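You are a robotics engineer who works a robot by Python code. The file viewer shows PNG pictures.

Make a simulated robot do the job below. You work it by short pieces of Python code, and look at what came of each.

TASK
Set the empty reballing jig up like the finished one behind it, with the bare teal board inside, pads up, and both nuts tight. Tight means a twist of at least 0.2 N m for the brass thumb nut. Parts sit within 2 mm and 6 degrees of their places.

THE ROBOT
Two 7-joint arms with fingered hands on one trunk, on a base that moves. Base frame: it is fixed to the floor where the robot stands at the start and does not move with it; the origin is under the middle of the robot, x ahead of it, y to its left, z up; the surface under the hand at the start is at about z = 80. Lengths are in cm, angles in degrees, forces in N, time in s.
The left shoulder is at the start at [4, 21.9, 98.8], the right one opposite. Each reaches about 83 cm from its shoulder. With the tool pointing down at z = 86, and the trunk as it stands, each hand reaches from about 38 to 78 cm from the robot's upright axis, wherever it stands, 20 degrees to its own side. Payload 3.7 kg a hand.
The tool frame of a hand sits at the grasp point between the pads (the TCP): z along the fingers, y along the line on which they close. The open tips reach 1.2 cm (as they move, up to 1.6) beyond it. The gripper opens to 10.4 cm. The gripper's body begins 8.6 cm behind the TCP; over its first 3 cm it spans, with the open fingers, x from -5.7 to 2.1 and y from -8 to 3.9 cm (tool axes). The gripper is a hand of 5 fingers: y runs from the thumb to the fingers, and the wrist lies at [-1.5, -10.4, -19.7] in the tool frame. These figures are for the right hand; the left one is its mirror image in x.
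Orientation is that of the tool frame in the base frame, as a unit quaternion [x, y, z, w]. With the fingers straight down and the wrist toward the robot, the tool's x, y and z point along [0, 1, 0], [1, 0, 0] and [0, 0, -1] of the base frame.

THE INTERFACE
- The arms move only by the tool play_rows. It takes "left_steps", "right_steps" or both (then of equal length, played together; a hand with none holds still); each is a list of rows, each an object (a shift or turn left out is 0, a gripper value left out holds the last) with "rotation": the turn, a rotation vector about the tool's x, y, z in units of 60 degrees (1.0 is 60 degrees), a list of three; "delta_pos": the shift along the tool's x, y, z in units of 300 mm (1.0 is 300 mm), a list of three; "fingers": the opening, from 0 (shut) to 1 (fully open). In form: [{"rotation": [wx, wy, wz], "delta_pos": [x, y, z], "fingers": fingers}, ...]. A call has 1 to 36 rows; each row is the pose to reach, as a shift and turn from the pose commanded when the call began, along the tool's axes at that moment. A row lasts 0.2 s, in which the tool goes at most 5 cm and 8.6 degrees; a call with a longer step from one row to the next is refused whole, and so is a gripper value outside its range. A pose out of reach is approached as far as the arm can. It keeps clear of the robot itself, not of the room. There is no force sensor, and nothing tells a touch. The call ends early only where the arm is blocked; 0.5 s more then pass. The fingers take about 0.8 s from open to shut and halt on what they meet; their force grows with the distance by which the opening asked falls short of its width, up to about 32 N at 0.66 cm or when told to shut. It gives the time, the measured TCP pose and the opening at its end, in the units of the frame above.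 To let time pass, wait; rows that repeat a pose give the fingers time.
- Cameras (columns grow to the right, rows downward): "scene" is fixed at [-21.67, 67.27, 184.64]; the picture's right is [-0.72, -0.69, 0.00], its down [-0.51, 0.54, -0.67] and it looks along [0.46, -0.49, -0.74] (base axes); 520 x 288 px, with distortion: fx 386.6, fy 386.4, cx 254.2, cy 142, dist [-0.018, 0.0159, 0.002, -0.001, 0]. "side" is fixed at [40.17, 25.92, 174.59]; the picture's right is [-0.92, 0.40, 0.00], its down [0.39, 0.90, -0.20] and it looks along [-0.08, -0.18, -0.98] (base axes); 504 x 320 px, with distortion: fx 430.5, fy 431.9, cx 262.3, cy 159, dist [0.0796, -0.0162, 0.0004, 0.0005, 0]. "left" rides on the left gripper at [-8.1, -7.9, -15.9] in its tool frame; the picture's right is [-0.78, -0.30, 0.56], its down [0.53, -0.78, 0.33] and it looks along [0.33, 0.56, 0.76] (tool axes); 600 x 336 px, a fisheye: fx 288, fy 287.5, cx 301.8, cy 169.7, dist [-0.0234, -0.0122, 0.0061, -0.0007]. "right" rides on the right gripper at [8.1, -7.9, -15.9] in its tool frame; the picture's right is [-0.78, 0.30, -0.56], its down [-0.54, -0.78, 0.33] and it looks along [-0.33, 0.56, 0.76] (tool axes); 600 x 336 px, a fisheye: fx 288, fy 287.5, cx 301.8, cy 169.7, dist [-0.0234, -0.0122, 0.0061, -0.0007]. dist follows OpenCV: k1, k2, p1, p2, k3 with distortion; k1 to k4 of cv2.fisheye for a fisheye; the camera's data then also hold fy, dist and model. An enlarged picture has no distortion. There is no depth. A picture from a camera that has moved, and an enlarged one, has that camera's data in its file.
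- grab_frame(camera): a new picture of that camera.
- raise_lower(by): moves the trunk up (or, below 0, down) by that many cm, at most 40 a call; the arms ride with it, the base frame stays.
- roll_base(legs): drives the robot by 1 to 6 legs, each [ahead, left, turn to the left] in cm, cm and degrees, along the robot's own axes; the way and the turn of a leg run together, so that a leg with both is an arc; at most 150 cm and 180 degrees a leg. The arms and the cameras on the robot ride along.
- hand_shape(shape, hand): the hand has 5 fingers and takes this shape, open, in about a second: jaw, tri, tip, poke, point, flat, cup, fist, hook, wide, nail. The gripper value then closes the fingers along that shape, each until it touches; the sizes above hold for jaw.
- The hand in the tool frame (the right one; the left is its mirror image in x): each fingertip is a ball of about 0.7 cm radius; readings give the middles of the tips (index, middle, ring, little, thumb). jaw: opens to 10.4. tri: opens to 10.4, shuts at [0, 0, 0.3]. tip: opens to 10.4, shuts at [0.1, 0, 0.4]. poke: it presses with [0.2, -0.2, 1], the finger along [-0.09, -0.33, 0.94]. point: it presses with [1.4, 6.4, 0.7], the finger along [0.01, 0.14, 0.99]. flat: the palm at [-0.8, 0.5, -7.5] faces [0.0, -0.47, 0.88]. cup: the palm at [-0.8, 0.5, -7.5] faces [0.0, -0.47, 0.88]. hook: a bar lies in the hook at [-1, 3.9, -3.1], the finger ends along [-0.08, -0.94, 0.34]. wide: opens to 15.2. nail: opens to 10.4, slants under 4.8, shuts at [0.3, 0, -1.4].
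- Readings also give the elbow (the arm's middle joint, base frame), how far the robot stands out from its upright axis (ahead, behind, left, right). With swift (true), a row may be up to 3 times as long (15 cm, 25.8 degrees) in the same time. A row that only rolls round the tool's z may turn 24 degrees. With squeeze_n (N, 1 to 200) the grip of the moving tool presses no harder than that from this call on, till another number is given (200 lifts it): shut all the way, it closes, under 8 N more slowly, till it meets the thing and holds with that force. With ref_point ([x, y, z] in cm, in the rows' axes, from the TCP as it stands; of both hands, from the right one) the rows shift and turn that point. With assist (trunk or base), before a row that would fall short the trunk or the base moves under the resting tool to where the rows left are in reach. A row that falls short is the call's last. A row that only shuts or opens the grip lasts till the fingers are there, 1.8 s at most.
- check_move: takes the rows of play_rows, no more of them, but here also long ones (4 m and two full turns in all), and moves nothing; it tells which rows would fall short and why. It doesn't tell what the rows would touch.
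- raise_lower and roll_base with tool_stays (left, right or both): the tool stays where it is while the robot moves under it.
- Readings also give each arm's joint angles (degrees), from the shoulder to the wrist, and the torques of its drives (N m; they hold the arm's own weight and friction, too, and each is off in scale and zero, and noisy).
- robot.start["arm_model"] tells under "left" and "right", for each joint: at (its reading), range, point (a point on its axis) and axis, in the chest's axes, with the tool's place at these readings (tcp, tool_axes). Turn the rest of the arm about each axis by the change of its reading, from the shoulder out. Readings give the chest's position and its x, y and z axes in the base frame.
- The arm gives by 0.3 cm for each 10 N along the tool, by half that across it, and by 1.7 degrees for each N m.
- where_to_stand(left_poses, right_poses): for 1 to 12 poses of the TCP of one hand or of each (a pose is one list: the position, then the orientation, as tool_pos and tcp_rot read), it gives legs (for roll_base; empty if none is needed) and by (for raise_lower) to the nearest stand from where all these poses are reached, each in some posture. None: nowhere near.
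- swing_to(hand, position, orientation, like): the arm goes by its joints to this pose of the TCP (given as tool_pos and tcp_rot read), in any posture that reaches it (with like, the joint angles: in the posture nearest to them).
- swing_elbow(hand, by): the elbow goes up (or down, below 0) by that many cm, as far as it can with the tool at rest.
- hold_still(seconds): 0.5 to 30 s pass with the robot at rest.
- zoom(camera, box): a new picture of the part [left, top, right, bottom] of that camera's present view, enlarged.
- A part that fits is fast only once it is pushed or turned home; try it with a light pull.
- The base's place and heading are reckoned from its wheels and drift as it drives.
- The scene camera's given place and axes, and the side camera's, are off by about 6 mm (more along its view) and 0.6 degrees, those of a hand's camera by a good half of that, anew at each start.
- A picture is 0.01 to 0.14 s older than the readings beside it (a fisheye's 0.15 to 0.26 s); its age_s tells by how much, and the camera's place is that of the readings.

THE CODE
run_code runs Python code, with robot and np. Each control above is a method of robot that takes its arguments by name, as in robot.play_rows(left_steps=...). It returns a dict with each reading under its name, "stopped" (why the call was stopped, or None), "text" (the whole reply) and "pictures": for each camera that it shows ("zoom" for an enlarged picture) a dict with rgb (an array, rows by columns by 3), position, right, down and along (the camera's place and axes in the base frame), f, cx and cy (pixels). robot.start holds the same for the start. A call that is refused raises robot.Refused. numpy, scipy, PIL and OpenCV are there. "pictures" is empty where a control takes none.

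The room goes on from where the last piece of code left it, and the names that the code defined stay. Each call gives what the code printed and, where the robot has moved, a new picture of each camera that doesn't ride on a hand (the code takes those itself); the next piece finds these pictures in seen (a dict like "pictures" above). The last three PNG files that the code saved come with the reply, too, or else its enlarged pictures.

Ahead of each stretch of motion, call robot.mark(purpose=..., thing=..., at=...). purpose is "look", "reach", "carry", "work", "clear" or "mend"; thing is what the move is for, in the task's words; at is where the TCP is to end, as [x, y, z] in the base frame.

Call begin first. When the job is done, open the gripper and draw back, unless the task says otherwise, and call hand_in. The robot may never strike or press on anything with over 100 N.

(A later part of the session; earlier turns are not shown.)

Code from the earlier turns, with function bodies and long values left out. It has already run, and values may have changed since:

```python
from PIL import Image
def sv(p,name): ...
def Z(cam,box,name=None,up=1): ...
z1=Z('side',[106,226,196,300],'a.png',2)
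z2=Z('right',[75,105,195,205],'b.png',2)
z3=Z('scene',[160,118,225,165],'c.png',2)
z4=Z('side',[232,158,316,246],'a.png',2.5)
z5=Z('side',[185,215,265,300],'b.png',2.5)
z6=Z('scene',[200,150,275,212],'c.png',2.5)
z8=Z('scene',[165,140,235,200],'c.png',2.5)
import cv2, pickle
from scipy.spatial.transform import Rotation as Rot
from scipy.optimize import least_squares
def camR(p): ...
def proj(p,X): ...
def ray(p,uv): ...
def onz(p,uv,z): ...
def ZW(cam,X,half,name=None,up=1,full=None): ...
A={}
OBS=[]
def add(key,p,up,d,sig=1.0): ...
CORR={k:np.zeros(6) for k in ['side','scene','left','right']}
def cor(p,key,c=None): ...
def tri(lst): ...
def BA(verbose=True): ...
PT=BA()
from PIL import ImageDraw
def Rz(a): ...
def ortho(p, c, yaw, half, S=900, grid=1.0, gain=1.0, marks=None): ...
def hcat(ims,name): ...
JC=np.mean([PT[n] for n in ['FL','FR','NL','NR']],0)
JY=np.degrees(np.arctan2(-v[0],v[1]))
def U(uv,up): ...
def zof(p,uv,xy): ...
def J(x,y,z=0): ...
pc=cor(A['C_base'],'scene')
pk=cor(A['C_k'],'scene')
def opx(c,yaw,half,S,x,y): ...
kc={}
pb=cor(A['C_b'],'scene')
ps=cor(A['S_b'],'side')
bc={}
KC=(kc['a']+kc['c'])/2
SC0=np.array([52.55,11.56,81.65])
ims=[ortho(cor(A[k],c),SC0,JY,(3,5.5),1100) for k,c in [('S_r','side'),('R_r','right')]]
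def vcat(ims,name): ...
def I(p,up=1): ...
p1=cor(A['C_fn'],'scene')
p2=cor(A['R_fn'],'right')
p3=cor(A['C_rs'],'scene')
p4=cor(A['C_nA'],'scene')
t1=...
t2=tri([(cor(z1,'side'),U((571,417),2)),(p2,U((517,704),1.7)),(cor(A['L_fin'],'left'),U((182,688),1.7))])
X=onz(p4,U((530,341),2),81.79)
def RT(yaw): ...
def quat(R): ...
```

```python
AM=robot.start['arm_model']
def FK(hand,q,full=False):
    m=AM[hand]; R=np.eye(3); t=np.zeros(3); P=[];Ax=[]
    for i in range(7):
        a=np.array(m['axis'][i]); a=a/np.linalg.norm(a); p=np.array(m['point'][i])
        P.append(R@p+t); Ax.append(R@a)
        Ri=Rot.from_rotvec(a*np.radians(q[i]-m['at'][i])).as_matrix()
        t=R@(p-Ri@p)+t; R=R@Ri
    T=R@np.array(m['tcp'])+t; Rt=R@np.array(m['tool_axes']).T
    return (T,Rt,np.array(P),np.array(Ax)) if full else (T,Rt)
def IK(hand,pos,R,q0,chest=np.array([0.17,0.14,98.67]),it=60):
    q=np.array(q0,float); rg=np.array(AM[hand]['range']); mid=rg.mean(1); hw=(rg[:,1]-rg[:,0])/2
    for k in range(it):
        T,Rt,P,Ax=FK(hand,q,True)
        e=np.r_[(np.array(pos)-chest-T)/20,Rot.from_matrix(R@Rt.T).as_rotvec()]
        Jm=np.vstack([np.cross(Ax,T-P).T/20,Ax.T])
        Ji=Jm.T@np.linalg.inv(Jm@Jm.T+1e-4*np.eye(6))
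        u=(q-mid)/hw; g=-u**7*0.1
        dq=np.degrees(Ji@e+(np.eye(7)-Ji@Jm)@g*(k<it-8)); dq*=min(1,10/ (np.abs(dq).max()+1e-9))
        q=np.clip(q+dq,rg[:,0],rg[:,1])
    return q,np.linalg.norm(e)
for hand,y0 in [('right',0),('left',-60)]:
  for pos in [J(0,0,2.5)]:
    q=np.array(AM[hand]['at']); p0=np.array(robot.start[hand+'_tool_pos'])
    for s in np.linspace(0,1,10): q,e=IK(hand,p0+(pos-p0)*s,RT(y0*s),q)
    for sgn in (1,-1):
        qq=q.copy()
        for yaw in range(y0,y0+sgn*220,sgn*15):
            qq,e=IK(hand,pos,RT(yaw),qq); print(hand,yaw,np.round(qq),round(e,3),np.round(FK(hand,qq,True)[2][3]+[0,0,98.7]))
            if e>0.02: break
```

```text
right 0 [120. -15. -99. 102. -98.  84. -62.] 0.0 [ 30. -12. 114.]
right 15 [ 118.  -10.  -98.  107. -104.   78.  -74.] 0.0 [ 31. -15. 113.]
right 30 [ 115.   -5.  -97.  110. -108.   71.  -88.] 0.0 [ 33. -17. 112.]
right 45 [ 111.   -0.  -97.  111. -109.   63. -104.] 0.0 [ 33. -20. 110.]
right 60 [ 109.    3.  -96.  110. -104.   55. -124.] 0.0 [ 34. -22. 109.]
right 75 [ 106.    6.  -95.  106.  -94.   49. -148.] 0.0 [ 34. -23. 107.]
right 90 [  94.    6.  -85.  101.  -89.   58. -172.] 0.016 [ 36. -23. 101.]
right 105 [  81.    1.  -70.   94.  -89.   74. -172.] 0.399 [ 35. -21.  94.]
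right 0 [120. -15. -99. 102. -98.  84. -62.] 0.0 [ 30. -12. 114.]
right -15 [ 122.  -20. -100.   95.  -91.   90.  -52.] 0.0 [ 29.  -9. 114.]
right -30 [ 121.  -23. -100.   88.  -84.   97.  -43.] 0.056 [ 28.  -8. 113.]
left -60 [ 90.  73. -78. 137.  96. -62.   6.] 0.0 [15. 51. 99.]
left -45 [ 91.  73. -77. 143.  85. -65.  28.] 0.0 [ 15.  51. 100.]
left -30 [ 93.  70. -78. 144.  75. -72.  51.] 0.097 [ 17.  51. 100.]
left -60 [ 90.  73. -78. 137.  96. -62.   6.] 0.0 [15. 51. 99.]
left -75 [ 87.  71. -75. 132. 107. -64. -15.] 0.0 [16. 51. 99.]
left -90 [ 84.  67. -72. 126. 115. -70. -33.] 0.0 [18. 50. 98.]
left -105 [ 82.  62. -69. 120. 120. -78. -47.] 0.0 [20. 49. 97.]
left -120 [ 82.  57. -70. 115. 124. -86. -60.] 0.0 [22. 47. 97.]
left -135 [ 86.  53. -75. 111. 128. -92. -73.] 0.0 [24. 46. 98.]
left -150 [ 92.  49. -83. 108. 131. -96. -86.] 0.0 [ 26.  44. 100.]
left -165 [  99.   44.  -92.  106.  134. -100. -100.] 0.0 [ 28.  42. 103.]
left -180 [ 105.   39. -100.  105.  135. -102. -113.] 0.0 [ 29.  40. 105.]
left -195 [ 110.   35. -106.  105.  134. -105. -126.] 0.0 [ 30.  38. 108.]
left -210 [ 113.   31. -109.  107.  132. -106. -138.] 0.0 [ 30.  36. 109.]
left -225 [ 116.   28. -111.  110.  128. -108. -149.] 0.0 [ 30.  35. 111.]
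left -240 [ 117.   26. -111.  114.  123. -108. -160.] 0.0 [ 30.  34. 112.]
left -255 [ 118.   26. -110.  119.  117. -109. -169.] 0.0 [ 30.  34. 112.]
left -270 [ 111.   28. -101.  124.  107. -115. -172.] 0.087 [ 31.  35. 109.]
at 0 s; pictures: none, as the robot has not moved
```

```python
from scipy.interpolate import PchipInterpolator
from scipy.spatial.transform import Slerp
LAST=dict(robot.start)
def meas(h,r=None):
    r=r or LAST; return np.array(r[h+'_tool_pos'],float),Rot.from_quat(r[h+'_tcp_rot']).as_matrix()
CMD={h:list(meas(h)) for h in ['left','right']}; GR={'left':1.0,'right':1.0}
def yaw_of(R): return np.degrees(np.arctan2(R[1,1],R[0,1]))
def to_rows(h,poses):
    p0,R0=CMD[h]; rows=[]
    for p,R,g in poses:
        rows.append(dict(rotation=(np.degrees(Rot.from_matrix(R0.T@R).as_rotvec())/60).tolist(),delta_pos=(R0.T@(np.array(p)-p0)/30).tolist(),fingers=float(np.clip(g,0,1))))
    return rows
def path(h,way,v=3.5,w=7.5,n=None,ease=True):
    # way: list of (pos,R,grip or None); smooth path from the commanded pose
    P=[CMD[h][0]];Rs=[CMD[h][1]];G=[GR[h]]
    for p,R,g in way: P.append(np.array(p,float));Rs.append(Rs[-1] if R is None else R);G.append(G[-1] if g is None else g)
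    d=[max(np.linalg.norm(P[i+1]-P[i])/v,np.degrees(Rot.from_matrix(Rs[i].T@Rs[i+1]).magnitude())/w,1e-3) for i in range(len(P)-1)]
    s=np.r_[0,np.cumsum(d)]; fp=PchipInterpolator(s,np.array(P)); sl=Slerp(s,Rot.from_matrix(Rs))
    N=n or max(1,int(np.ceil(s[-1]+(1.5 if ease and s[-1]>1.2 else 0))))
    while True:
        vel=np.ones(N)
        if ease and N>=3:
            vel[0]=vel[-1]=0.4
            if N>=6: vel[1]=vel[-2]=0.85
        t=np.minimum(np.cumsum(vel)/vel.sum()*s[-1],s[-1])
        out=[(fp(x),sl(x).as_matrix(),float(np.interp(x,s,G))) for x in t]
        pp=[P[0]]+[o[0] for o in out]; rr=[Rs[0]]+[o[1] for o in out]
        if max(np.linalg.norm(pp[i+1]-pp[i]) for i in range(N))<4.9 and max(np.degrees(Rot.from_matrix(rr[i].T@rr[i+1]).magnitude()) for i in range(N))<max(8.5,w*1.13): return out
        N+=1
def show(h,r=None):
    r=r or LAST; p,R=meas(h,r); e=np.degrees(Rot.from_matrix(R@CMD[h][1].T).as_rotvec())
    print(h,'t',r['time'],'pos',p,'yaw %.2f'%yaw_of(R),'err',p-CMD[h][0],'rot err',np.round(e,2),'w',r[h+'_width'],'stopped',r['stopped'])
    print('   q',r[h+'_joint angles'],'tau',r[h+'_joint torques'],'chest',r['chest position'])
    print('   tips',r[h+'_fingertips'][0],r[h+'_fingertips'][1],r[h+'_fingertips'][4])
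def play(left=None,right=None,quiet=False,**kw):
    global LAST
    a={}
    if left: a['left_steps']=to_rows('left',left)
    if right: a['right_steps']=to_rows('right',right)
    r=robot.play_rows(**a,**kw); LAST=r
    for h,ps in (('left',left),('right',right)):
        if ps:
            CMD[h]=[np.array(ps[-1][0],float),ps[-1][1]]; GR[h]=ps[-1][2]
            if not quiet or r['stopped']: show(h,r)
    if r['stopped']: print(r['text'])
    return r
def check(h,poses):
    print(robot.check_move(**{h+'_steps':to_rows(h,poses)})['text'])
robot.mark(purpose='reach',thing='black carrier (nest) of the jig',at=[49.3,20.1,81.5])
r=robot.hand_shape(shape='nail',hand='left'); LAST=r; print(r['text'])
pl=path('left',[([49.33,20.13,89],RT(-64.4),0.6)])
print(len(pl)); check('left',pl)
check('left',[pl[-1],([49.33,20.13,81.4],RT(-64.4),0.6),([47,20,87],RT(-90),0.6),([40,18,87],RT(-140),0.6),(J(0,0,5),RT(-173.6),0.6),(J(0,0,1),RT(-173.6),0.6)])
```

```text
time: 0.9
left_tool_pos: [42.8, 39.47, 113.39]
left_tcp_rot: [0.707, 0.707, -0.002, 0.0]
left_width: 10.3
left_shape: nail
left_fingertips: [[-0.1, 5.77, 0.25], [0.9, -0.4, -4.19], [2.57, -0.63, -5.19], [3.61, -0.99, -5.63], [0.02, -5.9, 0.23]]
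left_joint angles: [118.1, 59.0, -56.1, 82.8, 81.4, -115.3, 20.5]
left_joint torques: [9.74, -4.49, 4.25, -0.02, -0.29, 0.79, -0.02]
left_elbow: [19.05, 48.2, 108.34]
right_tool_pos: [55.36, 3.77, 105.54]
right_tcp_rot: [0.707, 0.707, -0.001, 0.0]
right_width: 10.35
right_shape: jaw
right_fingertips: [[0.63, 5.84, 0.36], [-1.16, 5.9, 0.39], [-2.8, 5.88, 0.0], [-4.3, 5.71, -1.89], [0.02, -5.8, 0.21]]
right_joint angles: [115.2, 2.8, -75.8, 62.7, -106.8, 96.4, -122.5]
right_joint torques: [14.81, 2.06, 5.6, -2.25, -0.87, -0.6, -0.03]
right_elbow: [32.73, -21.38, 113.1]
trunk travel left (down, up): [-22.5, 24.6]
robot x, y, heading: [0.05, -0.07, 0.0]
stands out: [62.9, 42.8, 55.5, 28.6]
chest position: [0.16, 0.14, 98.67]
chest axes: [[1.0, 0.0, -0.0015], [0.0, 1.0, -0.002], [0.0015, 0.002, 1.0]]
11
every row is in reach
left fingertips at the last pose, as now bent (base frame): [[51.7, 14.8, 88.9], [49.9, 20.8, 93.4], [51.2, 21.8, 94.4], [52.2, 22.5, 94.8], [46.8, 25.4, 89.0]]
every row is in reach
left fingertips at the last pose, as now bent (base frame): [[27.3, 15.8, 82.6], [33.6, 15.5, 87.1], [34.0, 14.0, 88.1], [34.4, 12.8, 88.5], [38.9, 17.0, 82.7]]
at 1 s; pictures: scene, side
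```

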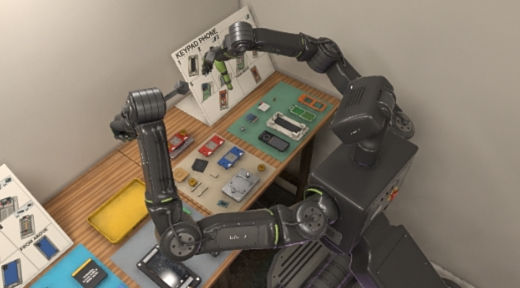

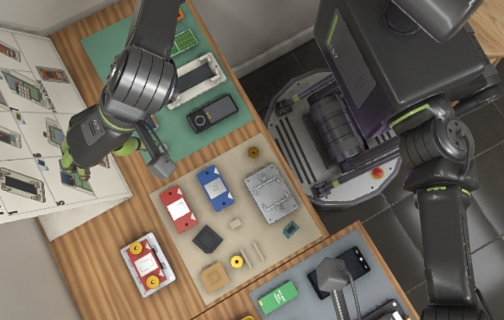

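```python
CMD['left']=[np.array([42.82,39.48,113.41]),Rot.from_quat([0.707,0.707,-0.0015,-0.0005]).as_matrix()]
CMD['right']=[np.array([55.38,3.785,105.545]),Rot.from_quat([0.707,0.707,-0.001,-0.0005]).as_matrix()]
robot.mark(purpose='reach',thing='black carrier (nest) of the jig',at=[49.3,20.1,89])
play(left=path('left',[([49.33,20.13,89],RT(-64.4),0.6)]))
F=robot.grab_frame(camera='left')['pictures']['left']; I(F,2).save('a.png')
F2=robot.grab_frame(camera='right')['pictures']['right']; I(F2,2).save('b.png')
```

```text
left t 4.3 pos [49.48 20.13 89.1 ] yaw -64.12 err [0.15 0.   0.1 ] rot err [ 0.14 -0.09  0.28] w 6.22 stopped None
   q [87.8, 54.2, -67.6, 95.6, 104.5, -76.4, -22.1] tau [13.21, 0.02, 7.28, 0.23, 0.28, 0.75, -0.01] chest [0.11, 0.0, 98.55]
   tips [0.01, 3.78, -0.33] [0.97, -0.41, -4.68] [-0.06, -3.93, -0.38]
at 4 s; pictures: scene, side, a.png, b.png
```

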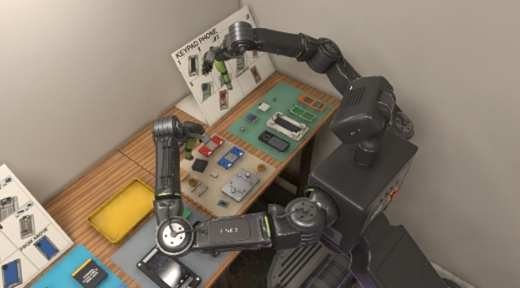

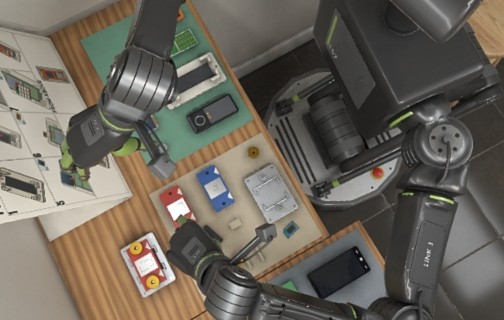

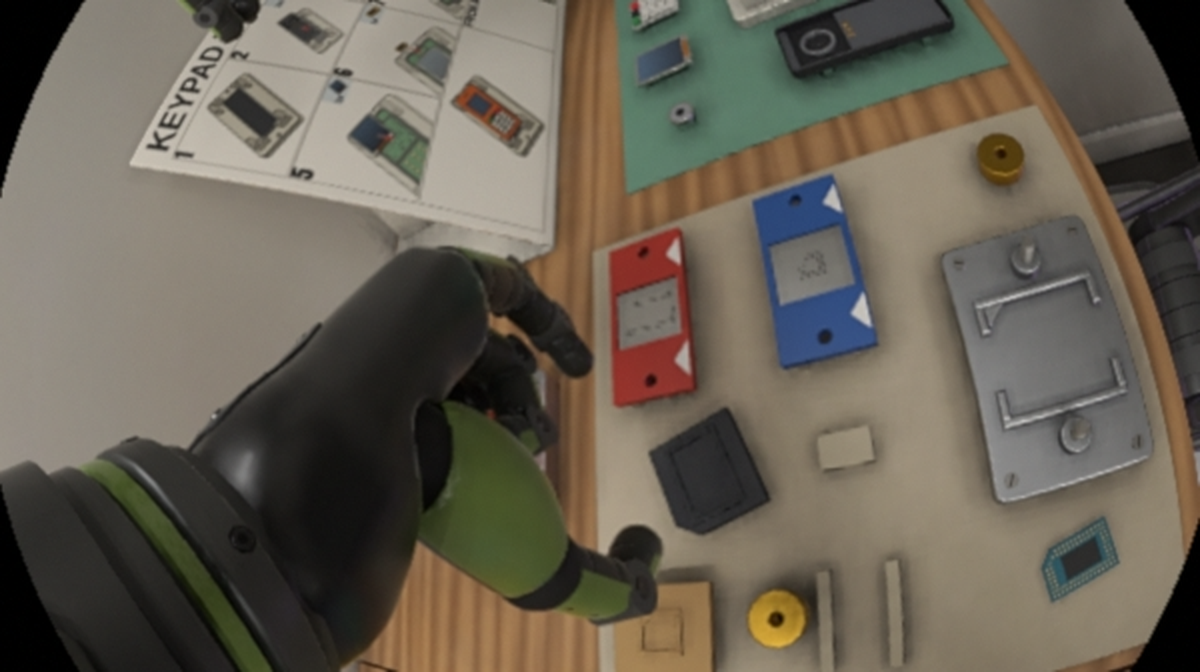

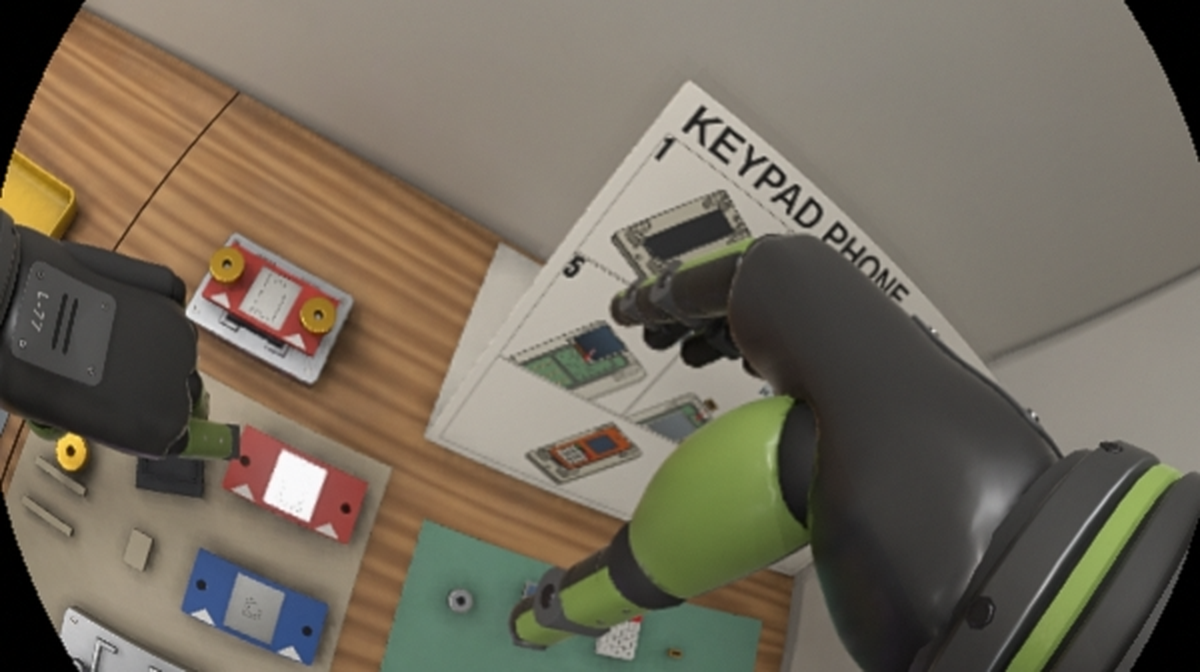

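```python
PCORR={}
def pid(p): return tuple(np.round(np.r_[p['position'],p['along']],4))
def cc(p,key=None):
    key=key or p['cam']; c=CORR[key]+PCORR.get(pid(p),0)
    return cor(p,key,c)
def orth_arr(p,c,yaw,half,S):
    sc=S/(2*half); jj,ii=np.meshgrid(np.arange(S),np.arange(S))
    L=np.stack([(S/2-ii-.5)/sc,(S/2-jj-.5)/sc,0*ii],-1).reshape(-1,3)
    uv=proj(p,L@Rz(yaw).T+np.array(c,float)).reshape(S,S,2).astype(np.float32)
    return cv2.remap(p['rgb'],uv[...,0],uv[...,1],cv2.INTER_CUBIC)
REF={}
def feat(im):
    g=cv2.GaussianBlur(im.astype(np.float32).mean(2),(0,0),1.5); return g-cv2.GaussianBlur(g,(0,0),8)
def setref(n,p,half=0.45): REF[n]=(orth_arr(cc(p),PT[n],0,half,int(round(half*200))),half)
def match(n,p,X=None,sr=0.6):
    X=PT[n] if X is None else X
    T,half=REF[n]; S=T.shape[0]+int(sr*200); q=cc(p)
    im=orth_arr(q,X,0,S/200,S)
    m=cv2.matchTemplate(feat(im),feat(T),cv2.TM_CCOEFF_NORMED); i,j=np.unravel_index(m.argmax(),m.shape)
    if min(i,j)==0 or max(i,j)==m.shape[0]-1: return None,0,None
    di=0.5*(m[i-1,j]-m[i+1,j])/(m[i-1,j]-2*m[i,j]+m[i+1,j]); dj=0.5*(m[i,j-1]-m[i,j+1])/(m[i,j-1]-2*m[i,j]+m[i,j+1])
    c0=(m.shape[0]-1)/2; d=np.array([-(i+di-c0)/100,-(j+dj-c0)/100,0])
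    return proj(q,X+d)[0],m.max(),d
for p,c in [(z1,'side'),(z2,'right'),(z3,'scene'),(z4,'side'),(z5,'side'),(z6,'scene'),(z8,'scene')]: p['cam']=c
A['S_base']=ZW('side',JC,7); A['S_bl']=ZW('side',(PT['bhL']+PT['bhR'])/2,6)
for n in ['FL','FR','NL','NR']: setref(n,A['S_base'],0.42)
for n in ['bhL','bhR']: setref(n,A['S_bl'],0.55)
def spx(x,y): return SC0+Rz(JY)@np.array([(300-y-.5)/100,(550-x-.5)/100,0])
for n,s_,r_ in [('rhR',(925,299),(926,300)),('rtL',(237,436),(239,438)),('rtR',(856,437),(856,438))]:
    for k,uv in (('S_r',s_),('R_r',r_)):
        q=cc(A[k]); OBS.append((A[k]['cam'],A[k],n,proj(q,spx(*uv))[0],1.0))
    PT[n]=spx(*s_)
add('scene',z3,2,dict(rtL=(717,422),rtR=(859,292)))
for n in ['rhL','rhR','rtL','rtR']: setref(n,A['S_r'],0.55)
PT['bd']=np.array([32.3,24.8,80.55])+Rz(20)@np.array([0.105,0.287,0]); setref('bd',A['S_b'],1.8)
def obs_auto(cam,names,half=2.5,thr=0.6,pics=None,full=None):
    full=full or (None if pics else robot.grab_frame(camera=cam)['pictures'][cam])
    for n in names:
        for p in (pics or [None]):
            if p is None:
                try: p=ZW(cam,PT[n],half,full=full)
                except Exception as e: print(n,'no',str(e)[:50]); continue
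            uv,s,d=match(n,p)
            print(cam,n,'%.2f'%s,d)
            if s>thr:
                sig=max(0.7,p['f']/2000)
                OBS.append((cam,p,n,uv,sig))
obs_auto('',[],pics=[0])
for k in ['S_b','L_b','C_b']: obs_auto(A[k]['cam'],['bd'],pics=[A[k]])
obs_auto('left',['FL','FR','NL','NR','bhL','bhR','rhL','rhR','rtL','rtR','bd'])
pT,RTl=meas('left')
A['tipI']=ZW('left',pT+RTl@np.array([0,3.8,-0.5]),2.5);A['tipT']=ZW('left',pT+RTl@np.array([0,-3.9,-0.5]),2.5)
hcat([I(A['tipI']),I(A['tipT'])],'a.png')
A['tipS']=ZW('scene',pT,6,'b.png',2)
A['L_k1']=ZW('left',KC,4); ortho(cc(A['L_k1']),KC,115.5,3,700,gain=2).save('c.png')
```

```text
side bd 1.00 [ 0. -0.  0.]
left bd 0.96 [-0.009 -0.033  0.   ]
scene bd 0.80 [-0.039  0.016  0.   ]
left FL 0.97 [ 0.25  -0.038  0.   ]
left FR 0.84 [ 0.262 -0.061  0.   ]
left NL 0.89 [ 0.238 -0.038  0.   ]
left NR 0.67 [ 0.275 -0.065  0.   ]
left bhL 0.86 [ 0.257 -0.026  0.   ]
left bhR 0.88 [ 0.255 -0.014  0.   ]
left rhL 0.80 [ 0.281 -0.053  0.   ]
left rhR 0.82 [ 0.268 -0.032  0.   ]
left rtL 0.98 [ 0.269 -0.05   0.   ]
left rtR 0.98 [ 0.269 -0.053  0.   ]
left bd 0.92 [ 0.259 -0.035  0.   ]
at 4 s; pictures: a.png, b.png, c.png
```

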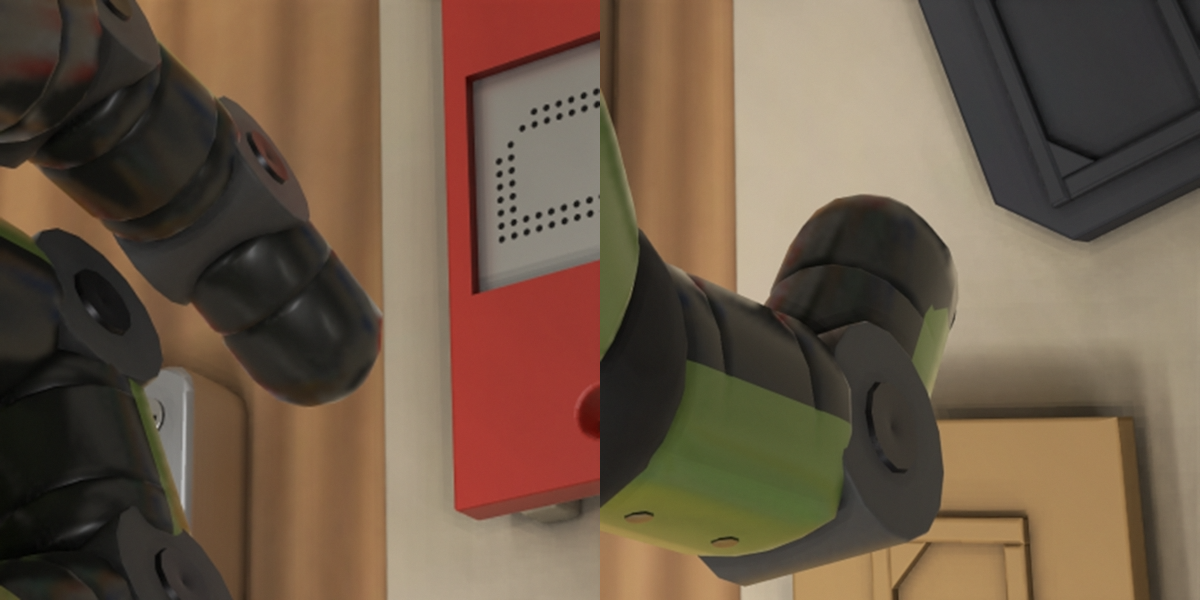

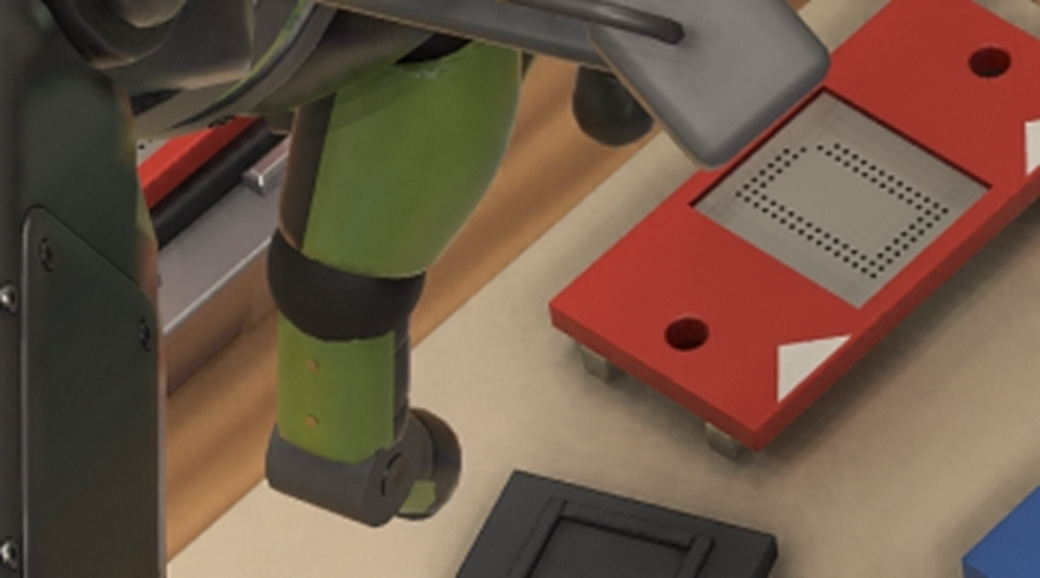

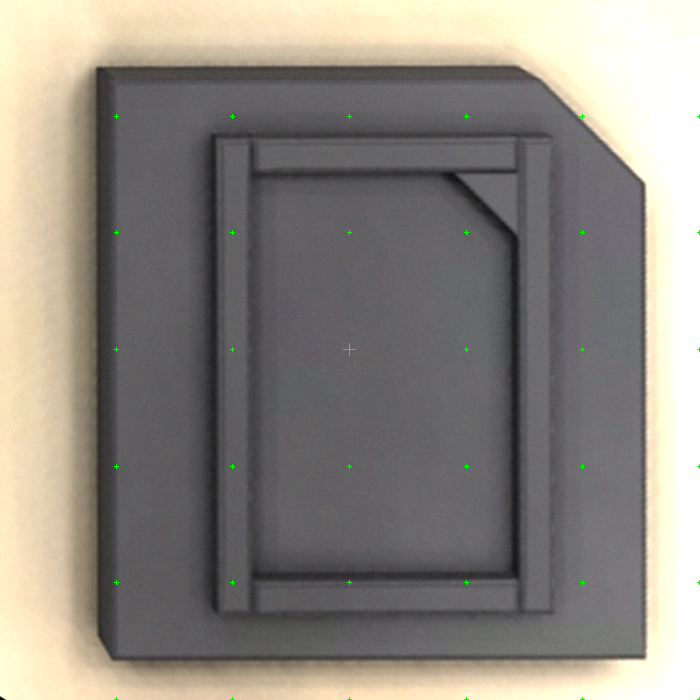

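```python
KN=[]  # (cam, picture, known world point, uv, sigma)
tips=np.array(LAST['left_fingertips'])
for k,i,uv in [('tipI',0,(305,330)),('tipT',4,(273,277))]:
    X=pT+RTl@tips[i]; print(k,proj(A[k],X),proj(cc(A[k]),X),uv, 0.7*A[k]['f']/np.dot(X-A[k]['position'],A[k]['along']))
    KN.append(('left',A[k],X,np.array(uv,float),8.0))
X=pT+RTl@tips[0]; print((proj(cc(A['tipS']),X)+.5)*2,(proj(cc(A['tipS']),pT+RTl@tips[4])+.5)*2)
def BA(verbose=True,fixpts=False):
    names=sorted({o[2] for o in OBS}); names=[n for n in names if len({pid(o[1]) for o in OBS if o[2]==n})>1]
    keys=list(CORR); poses=sorted({pid(o[1]) for o in OBS if o[0] in('left','right')})
    ob=[o for o in OBS if o[2] in names]
    X0=np.array([PT[n] if n in PT else tri([(cc(o[1],o[0]),o[3]) for o in ob if o[2]==n]) for n in names])
    ki=np.array([keys.index(o[0]) for o in ob]); pi=np.array([poses.index(pid(o[1])) if o[0] in('left','right') else len(poses) for o in ob]); ni=np.array([names.index(o[2]) for o in ob])
    R0=np.array([camR(o[1]) for o in ob]); P0=np.array([o[1]['position'] for o in ob]); K=np.array([[o[1]['f'],o[1]['cx'],o[1]['cy']] for o in ob]); UV=np.array([o[3] for o in ob]); SG=np.array([o[4] for o in ob])
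    nk,npz=len(keys),len(poses)
    S=np.array([[.4,.4,.7,.4,.4,.4] if k in('side','scene') else [.22]*6 for k in keys])
    def res(v,det=False):
        C=v[:6*nk].reshape(-1,6); Q=np.vstack([v[6*nk:6*(nk+npz)].reshape(-1,6),np.zeros(6)]); X=v[6*(nk+npz):].reshape(-1,3)
        c=C[ki]+Q[pi]
        x=np.einsum('nij,nj->ni',R0,X[ni]-P0)-c[:,:3]; x=Rot.from_rotvec(np.radians(c[:,3:])).apply(x)
        e=K[:,:1]*x[:,:2]/x[:,2:]+K[:,1:]-UV
        r=[(e/SG[:,None]).ravel(),(C/S).ravel(),(Q[:-1]/np.array([.04,.04,.04,.08,.08,.08])).ravel()]
        for k,p,Xw,uv,s in KN: r.append((proj(cor(p,k,C[keys.index(k)]),Xw)[0]-uv)/s)
        zs=np.array([X[names.index(n)][2] for n in ['FR','NR','NL','FL','fFR','fNR','fNL','fFL','bhL','bhR','rhL','rhR','rtL','rtR']])
        r+=[(zs[:4]-zs[:4].mean())/.01,(zs[4:8]-zs[4:8].mean())/.01,(zs[8:]-zs[8:].mean())/.015,[(zs[:4].mean()-zs[4:8].mean())/.1]]
        r=np.concatenate(r)
        return (r,C,Q,X,e) if det else r
    v0=np.r_[np.concatenate([CORR[k] for k in keys]),np.concatenate([PCORR.get(p,np.zeros(6)) for p in poses]),X0.ravel()]
    s=least_squares(res,v0,loss='soft_l1',f_scale=1.5,x_scale='jac',max_nfev=200)
    r,C,Q,X,e=res(s.x,True)
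    for i,k in enumerate(keys): CORR[k]=C[i].copy()
    for i,p in enumerate(poses): PCORR[p]=Q[i].copy()
    for i,n in enumerate(names): PT[n]=X[i].copy()
    print('rms',np.sqrt(np.mean((e/SG[:,None])**2)))
    if verbose:
        for k in keys: print(k,CORR[k])
        for p in poses: print(np.round(p[:3],1),PCORR[p])
        for n in names: print(n,PT[n],'max res %.1f'%np.abs(e/SG[:,None])[ni==names.index(n)].max())
    global JC,JY
    JC=np.mean([PT[n] for n in ['FL','FR','NL','NR']],0)
    v=PT['FL']+PT['NL']-PT['FR']-PT['NR']; v2=PT['FL']+PT['FR']-PT['NL']-PT['NR']
    JY=(np.degrees(np.arctan2(-v[0],v[1]))*2.5+np.degrees(np.arctan2(v2[1],v2[0])))/3.5; print('JC',JC,JY,np.linalg.norm(v)/2,np.linalg.norm(v2)/2)
BA()
```

```text
tipI [[296.827 299.016]] [[312.953 312.736]] (305, 330) 74.20829296867741
tipT [[284.798 279.632]] [[294.267 276.49 ]] (273, 277) 76.13982763408991
[[614.232  90.743]] [[416.617 451.861]]
rms 0.33757523059763717
side [ 0.247 -0.035  0.429 -0.001 -0.262  0.244]
scene [ 0.136 -0.048  0.382  0.008  0.063 -0.242]
left [ 0.037 -0.203 -0.561 -0.154  0.129  0.098]
right [ 0.016  0.003  0.322 -0.024 -0.164 -0.013]
[ 35.   31.4 129.3] [-0.013 -0.004  0.002 -0.018  0.026 -0.013]
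[ 38.7  23.7 105. ] [ 0.008 -0.006 -0.004 -0.005 -0.004  0.021]
[ 47.7  12.1 121.2] [ 0.001  0.     0.008 -0.003 -0.02  -0.002]
FL [35.602 21.413 81.908] max res 0.7
FR [36.669 11.885 81.908] max res 0.5
NL [29.667 20.736 81.907] max res 0.5
NR [30.761 11.229 81.907] max res 1.6
bd [32.397 24.952 80.638] max res 0.9
bhL [43.286 14.277 81.773] max res 0.6
bhR [44.124  6.75  81.772] max res 0.4
fFL [64.885 24.651 81.808] max res 0.4
fFR [65.913 15.149 81.808] max res 0.6
fNL [58.929 23.985 81.806] max res 1.2
fNR [59.977 14.502 81.807] max res 0.4
fnL [61.962 23.304 84.72 ] max res 0.3
fnR [62.772 15.825 84.698] max res 0.3
kFR [52.537 18.718 81.049] max res 0.5
nA [33.059  6.495 81.888] max res 0.6
nB [45.423 26.489 81.948] max res 0.1
rFL [54.372 16.322 81.633] max res 0.7
rNL [49.804 15.82  81.854] max res 1.1
rhL [52.208 15.219 81.773] max res 0.6
rhR [53.037  7.722 81.773] max res 0.4
rtL [50.905 14.389 81.773] max res 0.5
rtR [51.587  8.248 81.776] max res 0.4
JC [33.175 16.316 81.908] 6.459628366484519 9.578570755736534 5.958557747830869
at 4 s; pictures: none, as the robot has not moved
```

```python
from scipy.ndimage import map_coordinates, gaussian_filter
def edge_pts(p,P0,P1,n=14,sr=0.12,sign=0,trim=0.12,chan=None,sm=1.0):
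    # strongest edge across the projected segment; returns pixel points
    g=p['rgb'].astype(float); g=g.mean(2) if chan is None else g@np.array(chan,float)
    g=gaussian_filter(g,sm); out=[]
    a,b=proj(p,[P0,P1]); t=(b-a)/np.linalg.norm(b-a); nn=np.array([t[1],-t[0]])
    R=sr*np.linalg.norm(b-a)/np.linalg.norm(np.array(P1)-P0); s=np.arange(-R,R+.01,.25)
    for u in np.linspace(trim,1-trim,n):
        c=a+(b-a)*u
        q=c[None,None]+s[:,None,None]*nn+np.arange(-3,4)[None,:,None]*t
        if q.min()<1 or q[...,0].max()>g.shape[1]-2 or q[...,1].max()>g.shape[0]-2: continue
        v=map_coordinates(g,[q[...,1],q[...,0]],order=3).mean(1); d=np.gradient(v); d=np.abs(d) if sign==0 else d*sign
        i=d.argmax()
        if 0<i<len(s)-1: out.append((c+nn*(s[i]+.25*.5*(d[i-1]-d[i+1])/(d[i-1]-2*d[i]+d[i+1])),d[i]*4))
    return out
def pose_pts(ps,L):
    R=Rz(ps[3])@Rot.from_rotvec(np.radians([ps[4],ps[5],0])).as_matrix()
    return np.array(L,float)@R.T+ps[:3]
def fit_edges(views,ps,prior,sr=0.12,iters=3,chan=None,draw=None):
    # views: list of (corrected picture, list of segments in part coords)
    ps0=np.array(ps,float); ps=ps0.copy()
    for it in range(iters):
        E=[]
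        for p,segs in views:
            for sg in segs:
                W=pose_pts(ps,sg[:2]); e=edge_pts(p,W[0],W[1],sr=sr if it==0 else min(sr,0.05),chan=chan,sign=sg[2] if len(sg)>2 else 0)
                if e: E.append((p,sg,np.array([x[0] for x in e])))
        def res(v):
            r=[]
            for p,sg,pts in E:
                W=pose_pts(v,sg[:2]); a,b=proj(p,W); t=(b-a)/np.linalg.norm(b-a)
                k=np.dot(W[0]-p['position'],p['along'])/p['f']
                r+=list((pts-a)@np.array([t[1],-t[0]])*k/0.015)
            return np.r_[r,(v-ps0)/np.array(prior)]
        s=least_squares(res,ps,loss='soft_l1'); ps=s.x
    print('fit',ps,'n',len(s.fun)-6,'med res mm %.2f'%(np.median(np.abs(s.fun[:-6]))*.15))
    if draw:
        ims=[]
        for p,segs in views:
            up=max(1,800/p['rgb'].shape[1]); im=I(p,up); im=Image.fromarray(np.clip(np.array(im)*1.4,0,255).astype(np.uint8)); d=ImageDraw.Draw(im)
            for sg in segs:
                a,b=(proj(p,pose_pts(ps,sg[:2]))+.5)*up-.5
                for u in np.linspace(0,1,9):
                    c=a+(b-a)*u; d.ellipse([c[0]-1,c[1]-1,c[0]+1,c[1]+1],fill=(0,255,0))
            ims.append(im)
        hcat(ims,draw)
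    return ps
# nest: origin at the centre of its top face
hx,hy,ch,KT=2.495,2.29,0.93,0.52
KV=[(hx,hy),(hx,-hy+ch),(hx-ch,-hy),(-hx,-hy),(-hx,hy)]
def silh(p,V,ps,T,skip=()):
    segs=[]
    for i in range(len(V)):
        if i in skip: continue
        a=np.array(V[i]);b=np.array(V[(i+1)%len(V)]); nrm=np.array([-(b-a)[1],(b-a)[0]]); 
        if np.dot(nrm,(a+b)/2)<0: nrm=-nrm
        m=pose_pts(ps,[[*(a+b)/2,0]])[0]; nw=pose_pts(ps,[[*((a+b)/2+nrm),0]])[0]-m
        z=-T if np.dot(nw,p['position']-m)>0 else 0
        segs.append(((*a,z),(*b,z)))
    return segs
ps=np.array([49.40,20.0,81.05,115.7,0,0])
vs=[(cc(A[k]),silh(cc(A[k]),KV,ps,KT)) for k in ['L_k1','S_k','R_k','C_k']]
KP=fit_edges(vs,ps,[1,1,1,5,.01,.01])
fit_edges(vs[:1],KP,[1,1,1,5,.01,.01],draw='a.png');
```

```text
fit [ 49.432  19.99   81.069 115.697  -0.      0.002] n 280 med res mm 0.06
fit [ 49.442  19.991  81.069 115.698   0.      0.001] n 70 med res mm 0.05
at 4 s; pictures: a.png
```

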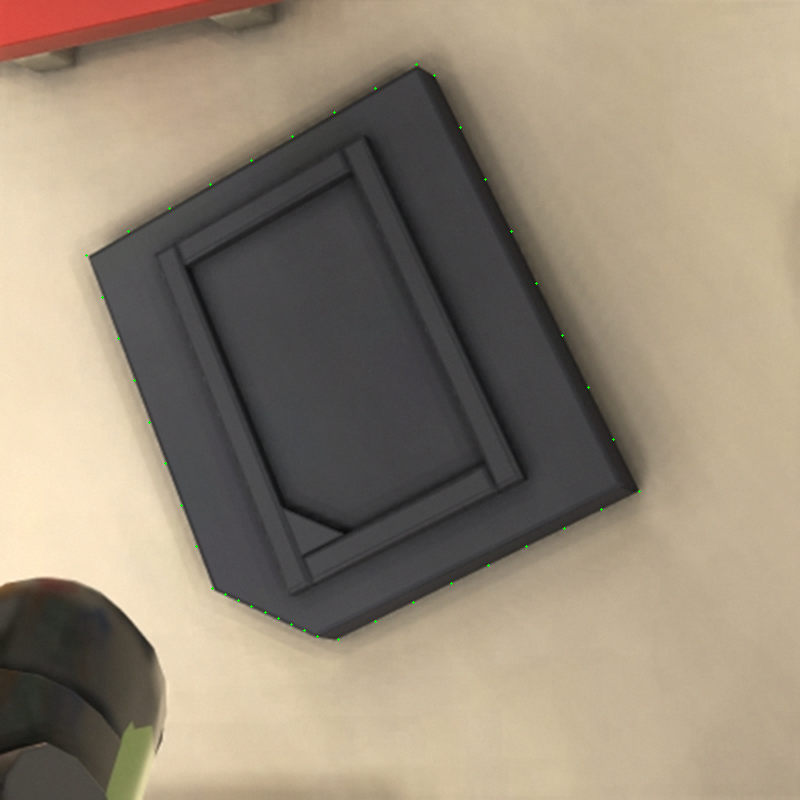

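```python
robot.mark(purpose='reach',thing='black carrier (nest) of the jig',at=[49.44,20.0,81.4])
play(left=path('left',[([49.435-0.12+0.03,19.99-0.07,81.35],RT(-64.5),0.55)],v=2.5))
def look(h,X,half,name=None,up=1): return ZW(h,X,half,name,up)
pT,RTl=meas('left')
A['L_k2']=look('left',KP[:3],4.5,'a.png',1.7)
A['C_k2']=look('scene',KP[:3],4.5,'b.png',2)
A['R_k2']=look('right',KP[:3],4.5,'c.png',1.4)
print([pT+RTl@np.array(LAST['left_fingertips'][i]) for i in (0,4)])
```

```text
left t 5.8 pos [49.37 19.9  81.37] yaw -64.12 err [ 0.025 -0.02   0.02 ] rot err [0.11 0.03 0.38] w 5.74 stopped None
   q [78.5, 55.9, -69.4, 98.7, 99.8, -67.8, -24.4] tau [12.91, 1.99, 7.46, 1.1, 0.27, 0.77, -0.04] chest [0.11, 0.01, 98.55]
   tips [-0.1, 2.98, -0.75] [0.86, -0.44, -4.9] [0.0, -3.07, -0.77]
[array([50.581, 17.174, 82.114]), array([48.03 , 22.661, 82.146])]
at 6 s; pictures: scene, side, a.png, b.png, c.png
```

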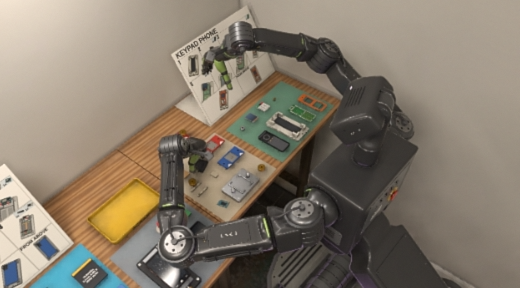

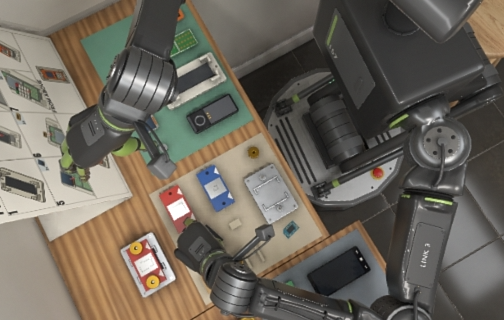

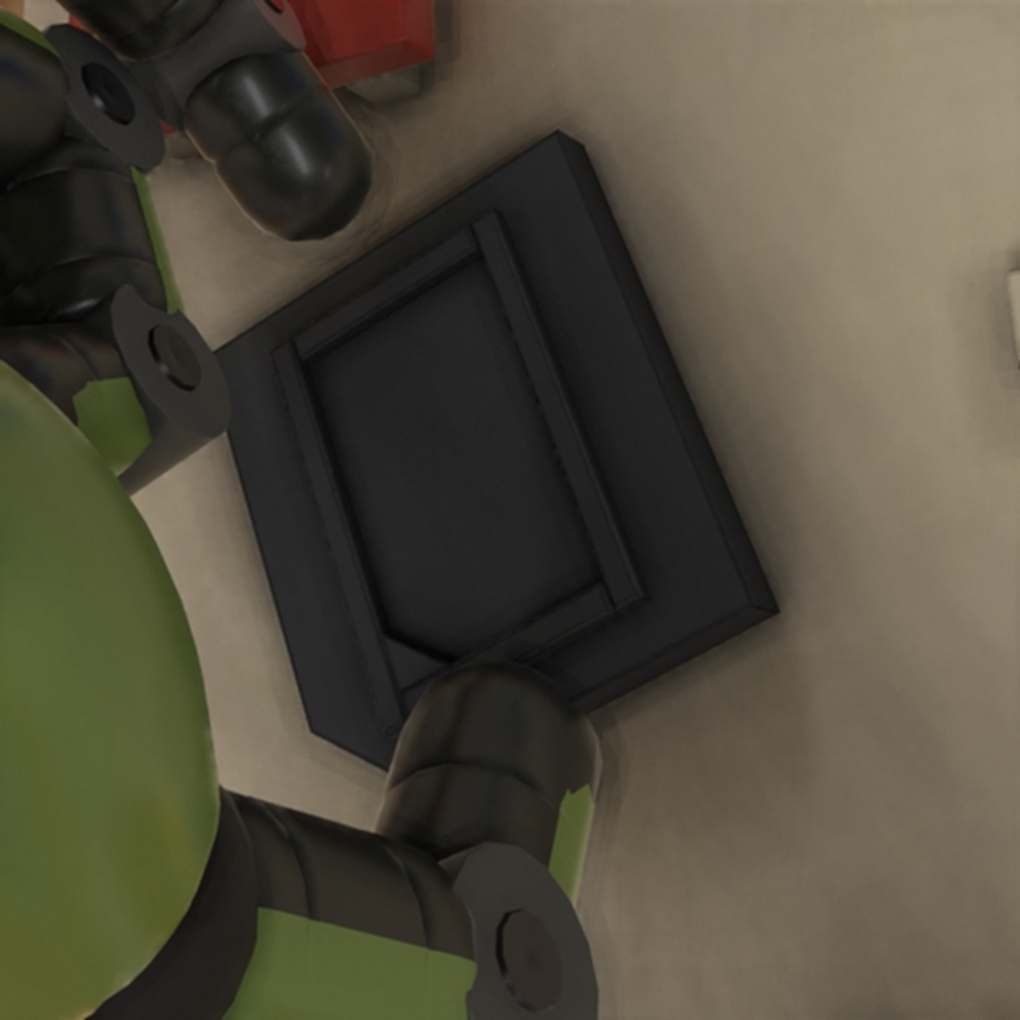

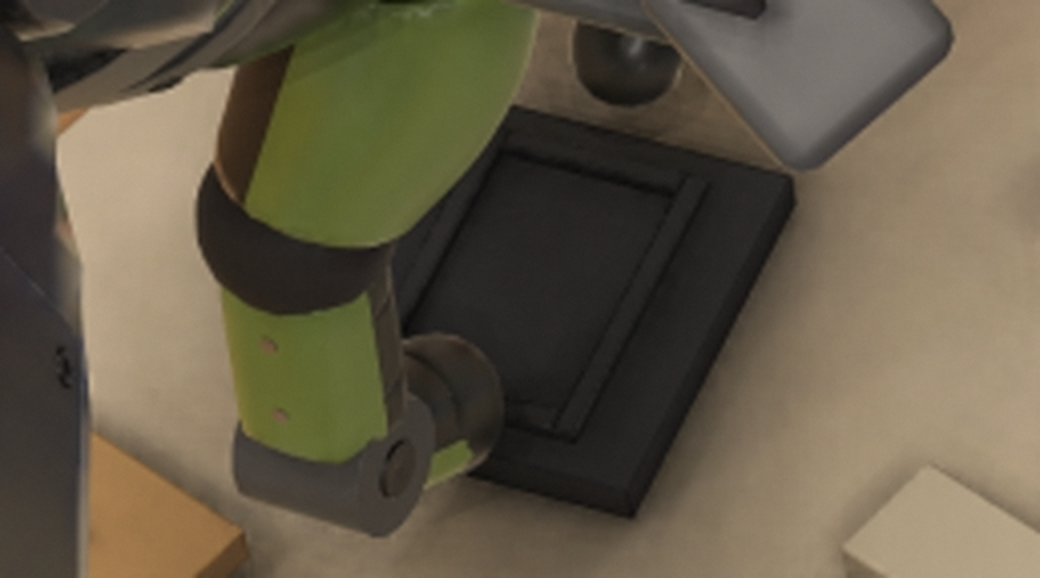

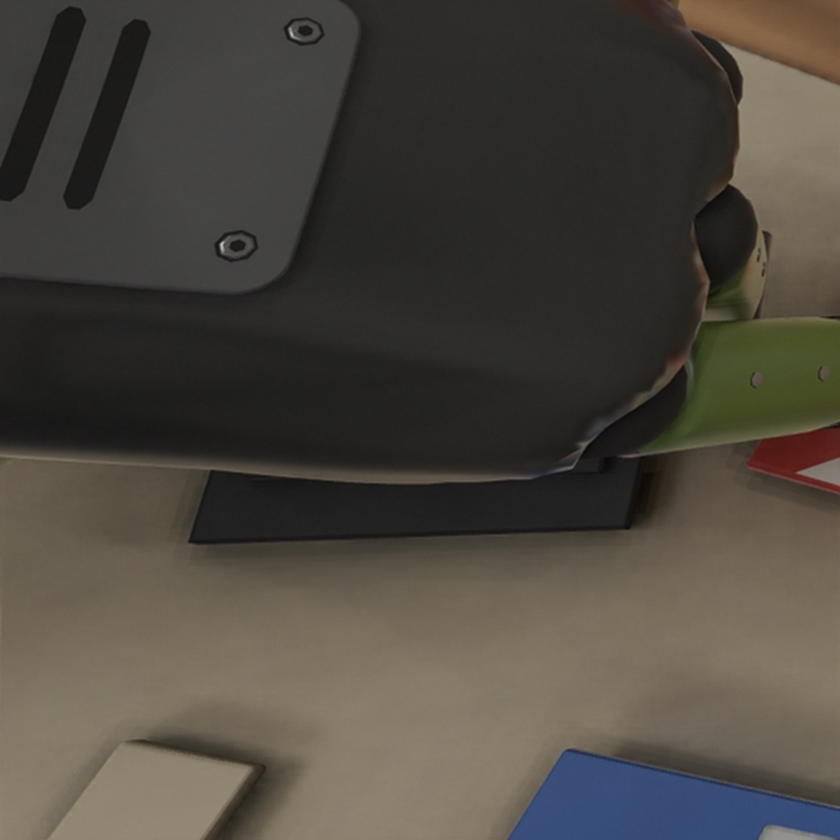

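```python
pl_,pc_=cc(A['L_k2']),cc(A['C_k2'])
tI=tri([(pl_,U((293,162),1.7)),(pc_,U((627,53),2))]); tT=tri([(pl_,U((499,760),1.7)),(pc_,U((442,398),2))])
print(tI,tT,np.linalg.norm(tI-tT))
print('in tool',RTl.T@(tI-pT),RTl.T@(tT-pT))
print('in nest',Rz(KP[3]).T@(tI-KP[:3]),Rz(KP[3]).T@(tT-KP[:3]))
for i in (0,4):
    X=pT+RTl@np.array(LAST['left_fingertips'][i]); print((proj(pl_,X)+.5)*1.7,(proj(pc_,X)+.5)*2, 0.7*1.7*pl_['f']/np.dot(X-pl_['position'],pl_['along']),0.7*2*pc_['f']/np.dot(X-pc_['position'],pc_['along']))
segs=silh(pl_,KV,KP,KT,skip=(0,1))
fit_edges([(pl_,segs)],KP,[1,1,1,5,.01,.01]);
obs_auto('left',['FL','FR','NL','NR','bhL','bhR','rtL','rtR','bd'])
print(robot.check_move(left_steps=[dict(fingers=0.6)])['text'])
```

```text
[51.123 16.941 81.532] [47.673 22.595 82.825] 6.747869436358186
in tool [ 0.286  3.427 -0.168] [-0.35  -3.168 -1.449]
in nest [-3.481 -0.202  0.463] [3.109 0.455 1.756]
[[310.415 170.29 ]] [[637.608  44.822]] 71.73407794342452 58.60893711049561
[[500.415 774.189]] [[427.165 422.669]] 85.60457440890123 60.35704652364991
fit [ 49.451  19.906  81.021 115.556  -0.      0.002] n 40 med res mm 0.00
left FL 0.95 [ 0.024 -0.041  0.   ]
left FR 0.67 [ 0.006 -0.008  0.   ]
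left NL 0.61 [ 0.051 -0.023  0.   ]
left NR 0.58 [0.03  0.007 0.   ]
left bhL 0.88 [-0.029 -0.027  0.   ]
left bhR 0.84 [-0.051  0.009  0.   ]
left rtL 0.97 [-0.043 -0.058  0.   ]
left rtR 0.98 [-0.06  -0.044  0.   ]
left bd 0.93 [ 0.053 -0.043  0.   ]
every row is in reach
left fingertips at the last pose, as now bent (base frame): [[50.6, 17.1, 82.2], [50.0, 20.6, 86.4], [51.3, 21.6, 87.2], [52.3, 22.2, 87.8], [48.0, 22.7, 82.2]]
at 6 s; pictures: scene, side, 146_zoom.png, 147_zoom.png, 148_zoom.png
```

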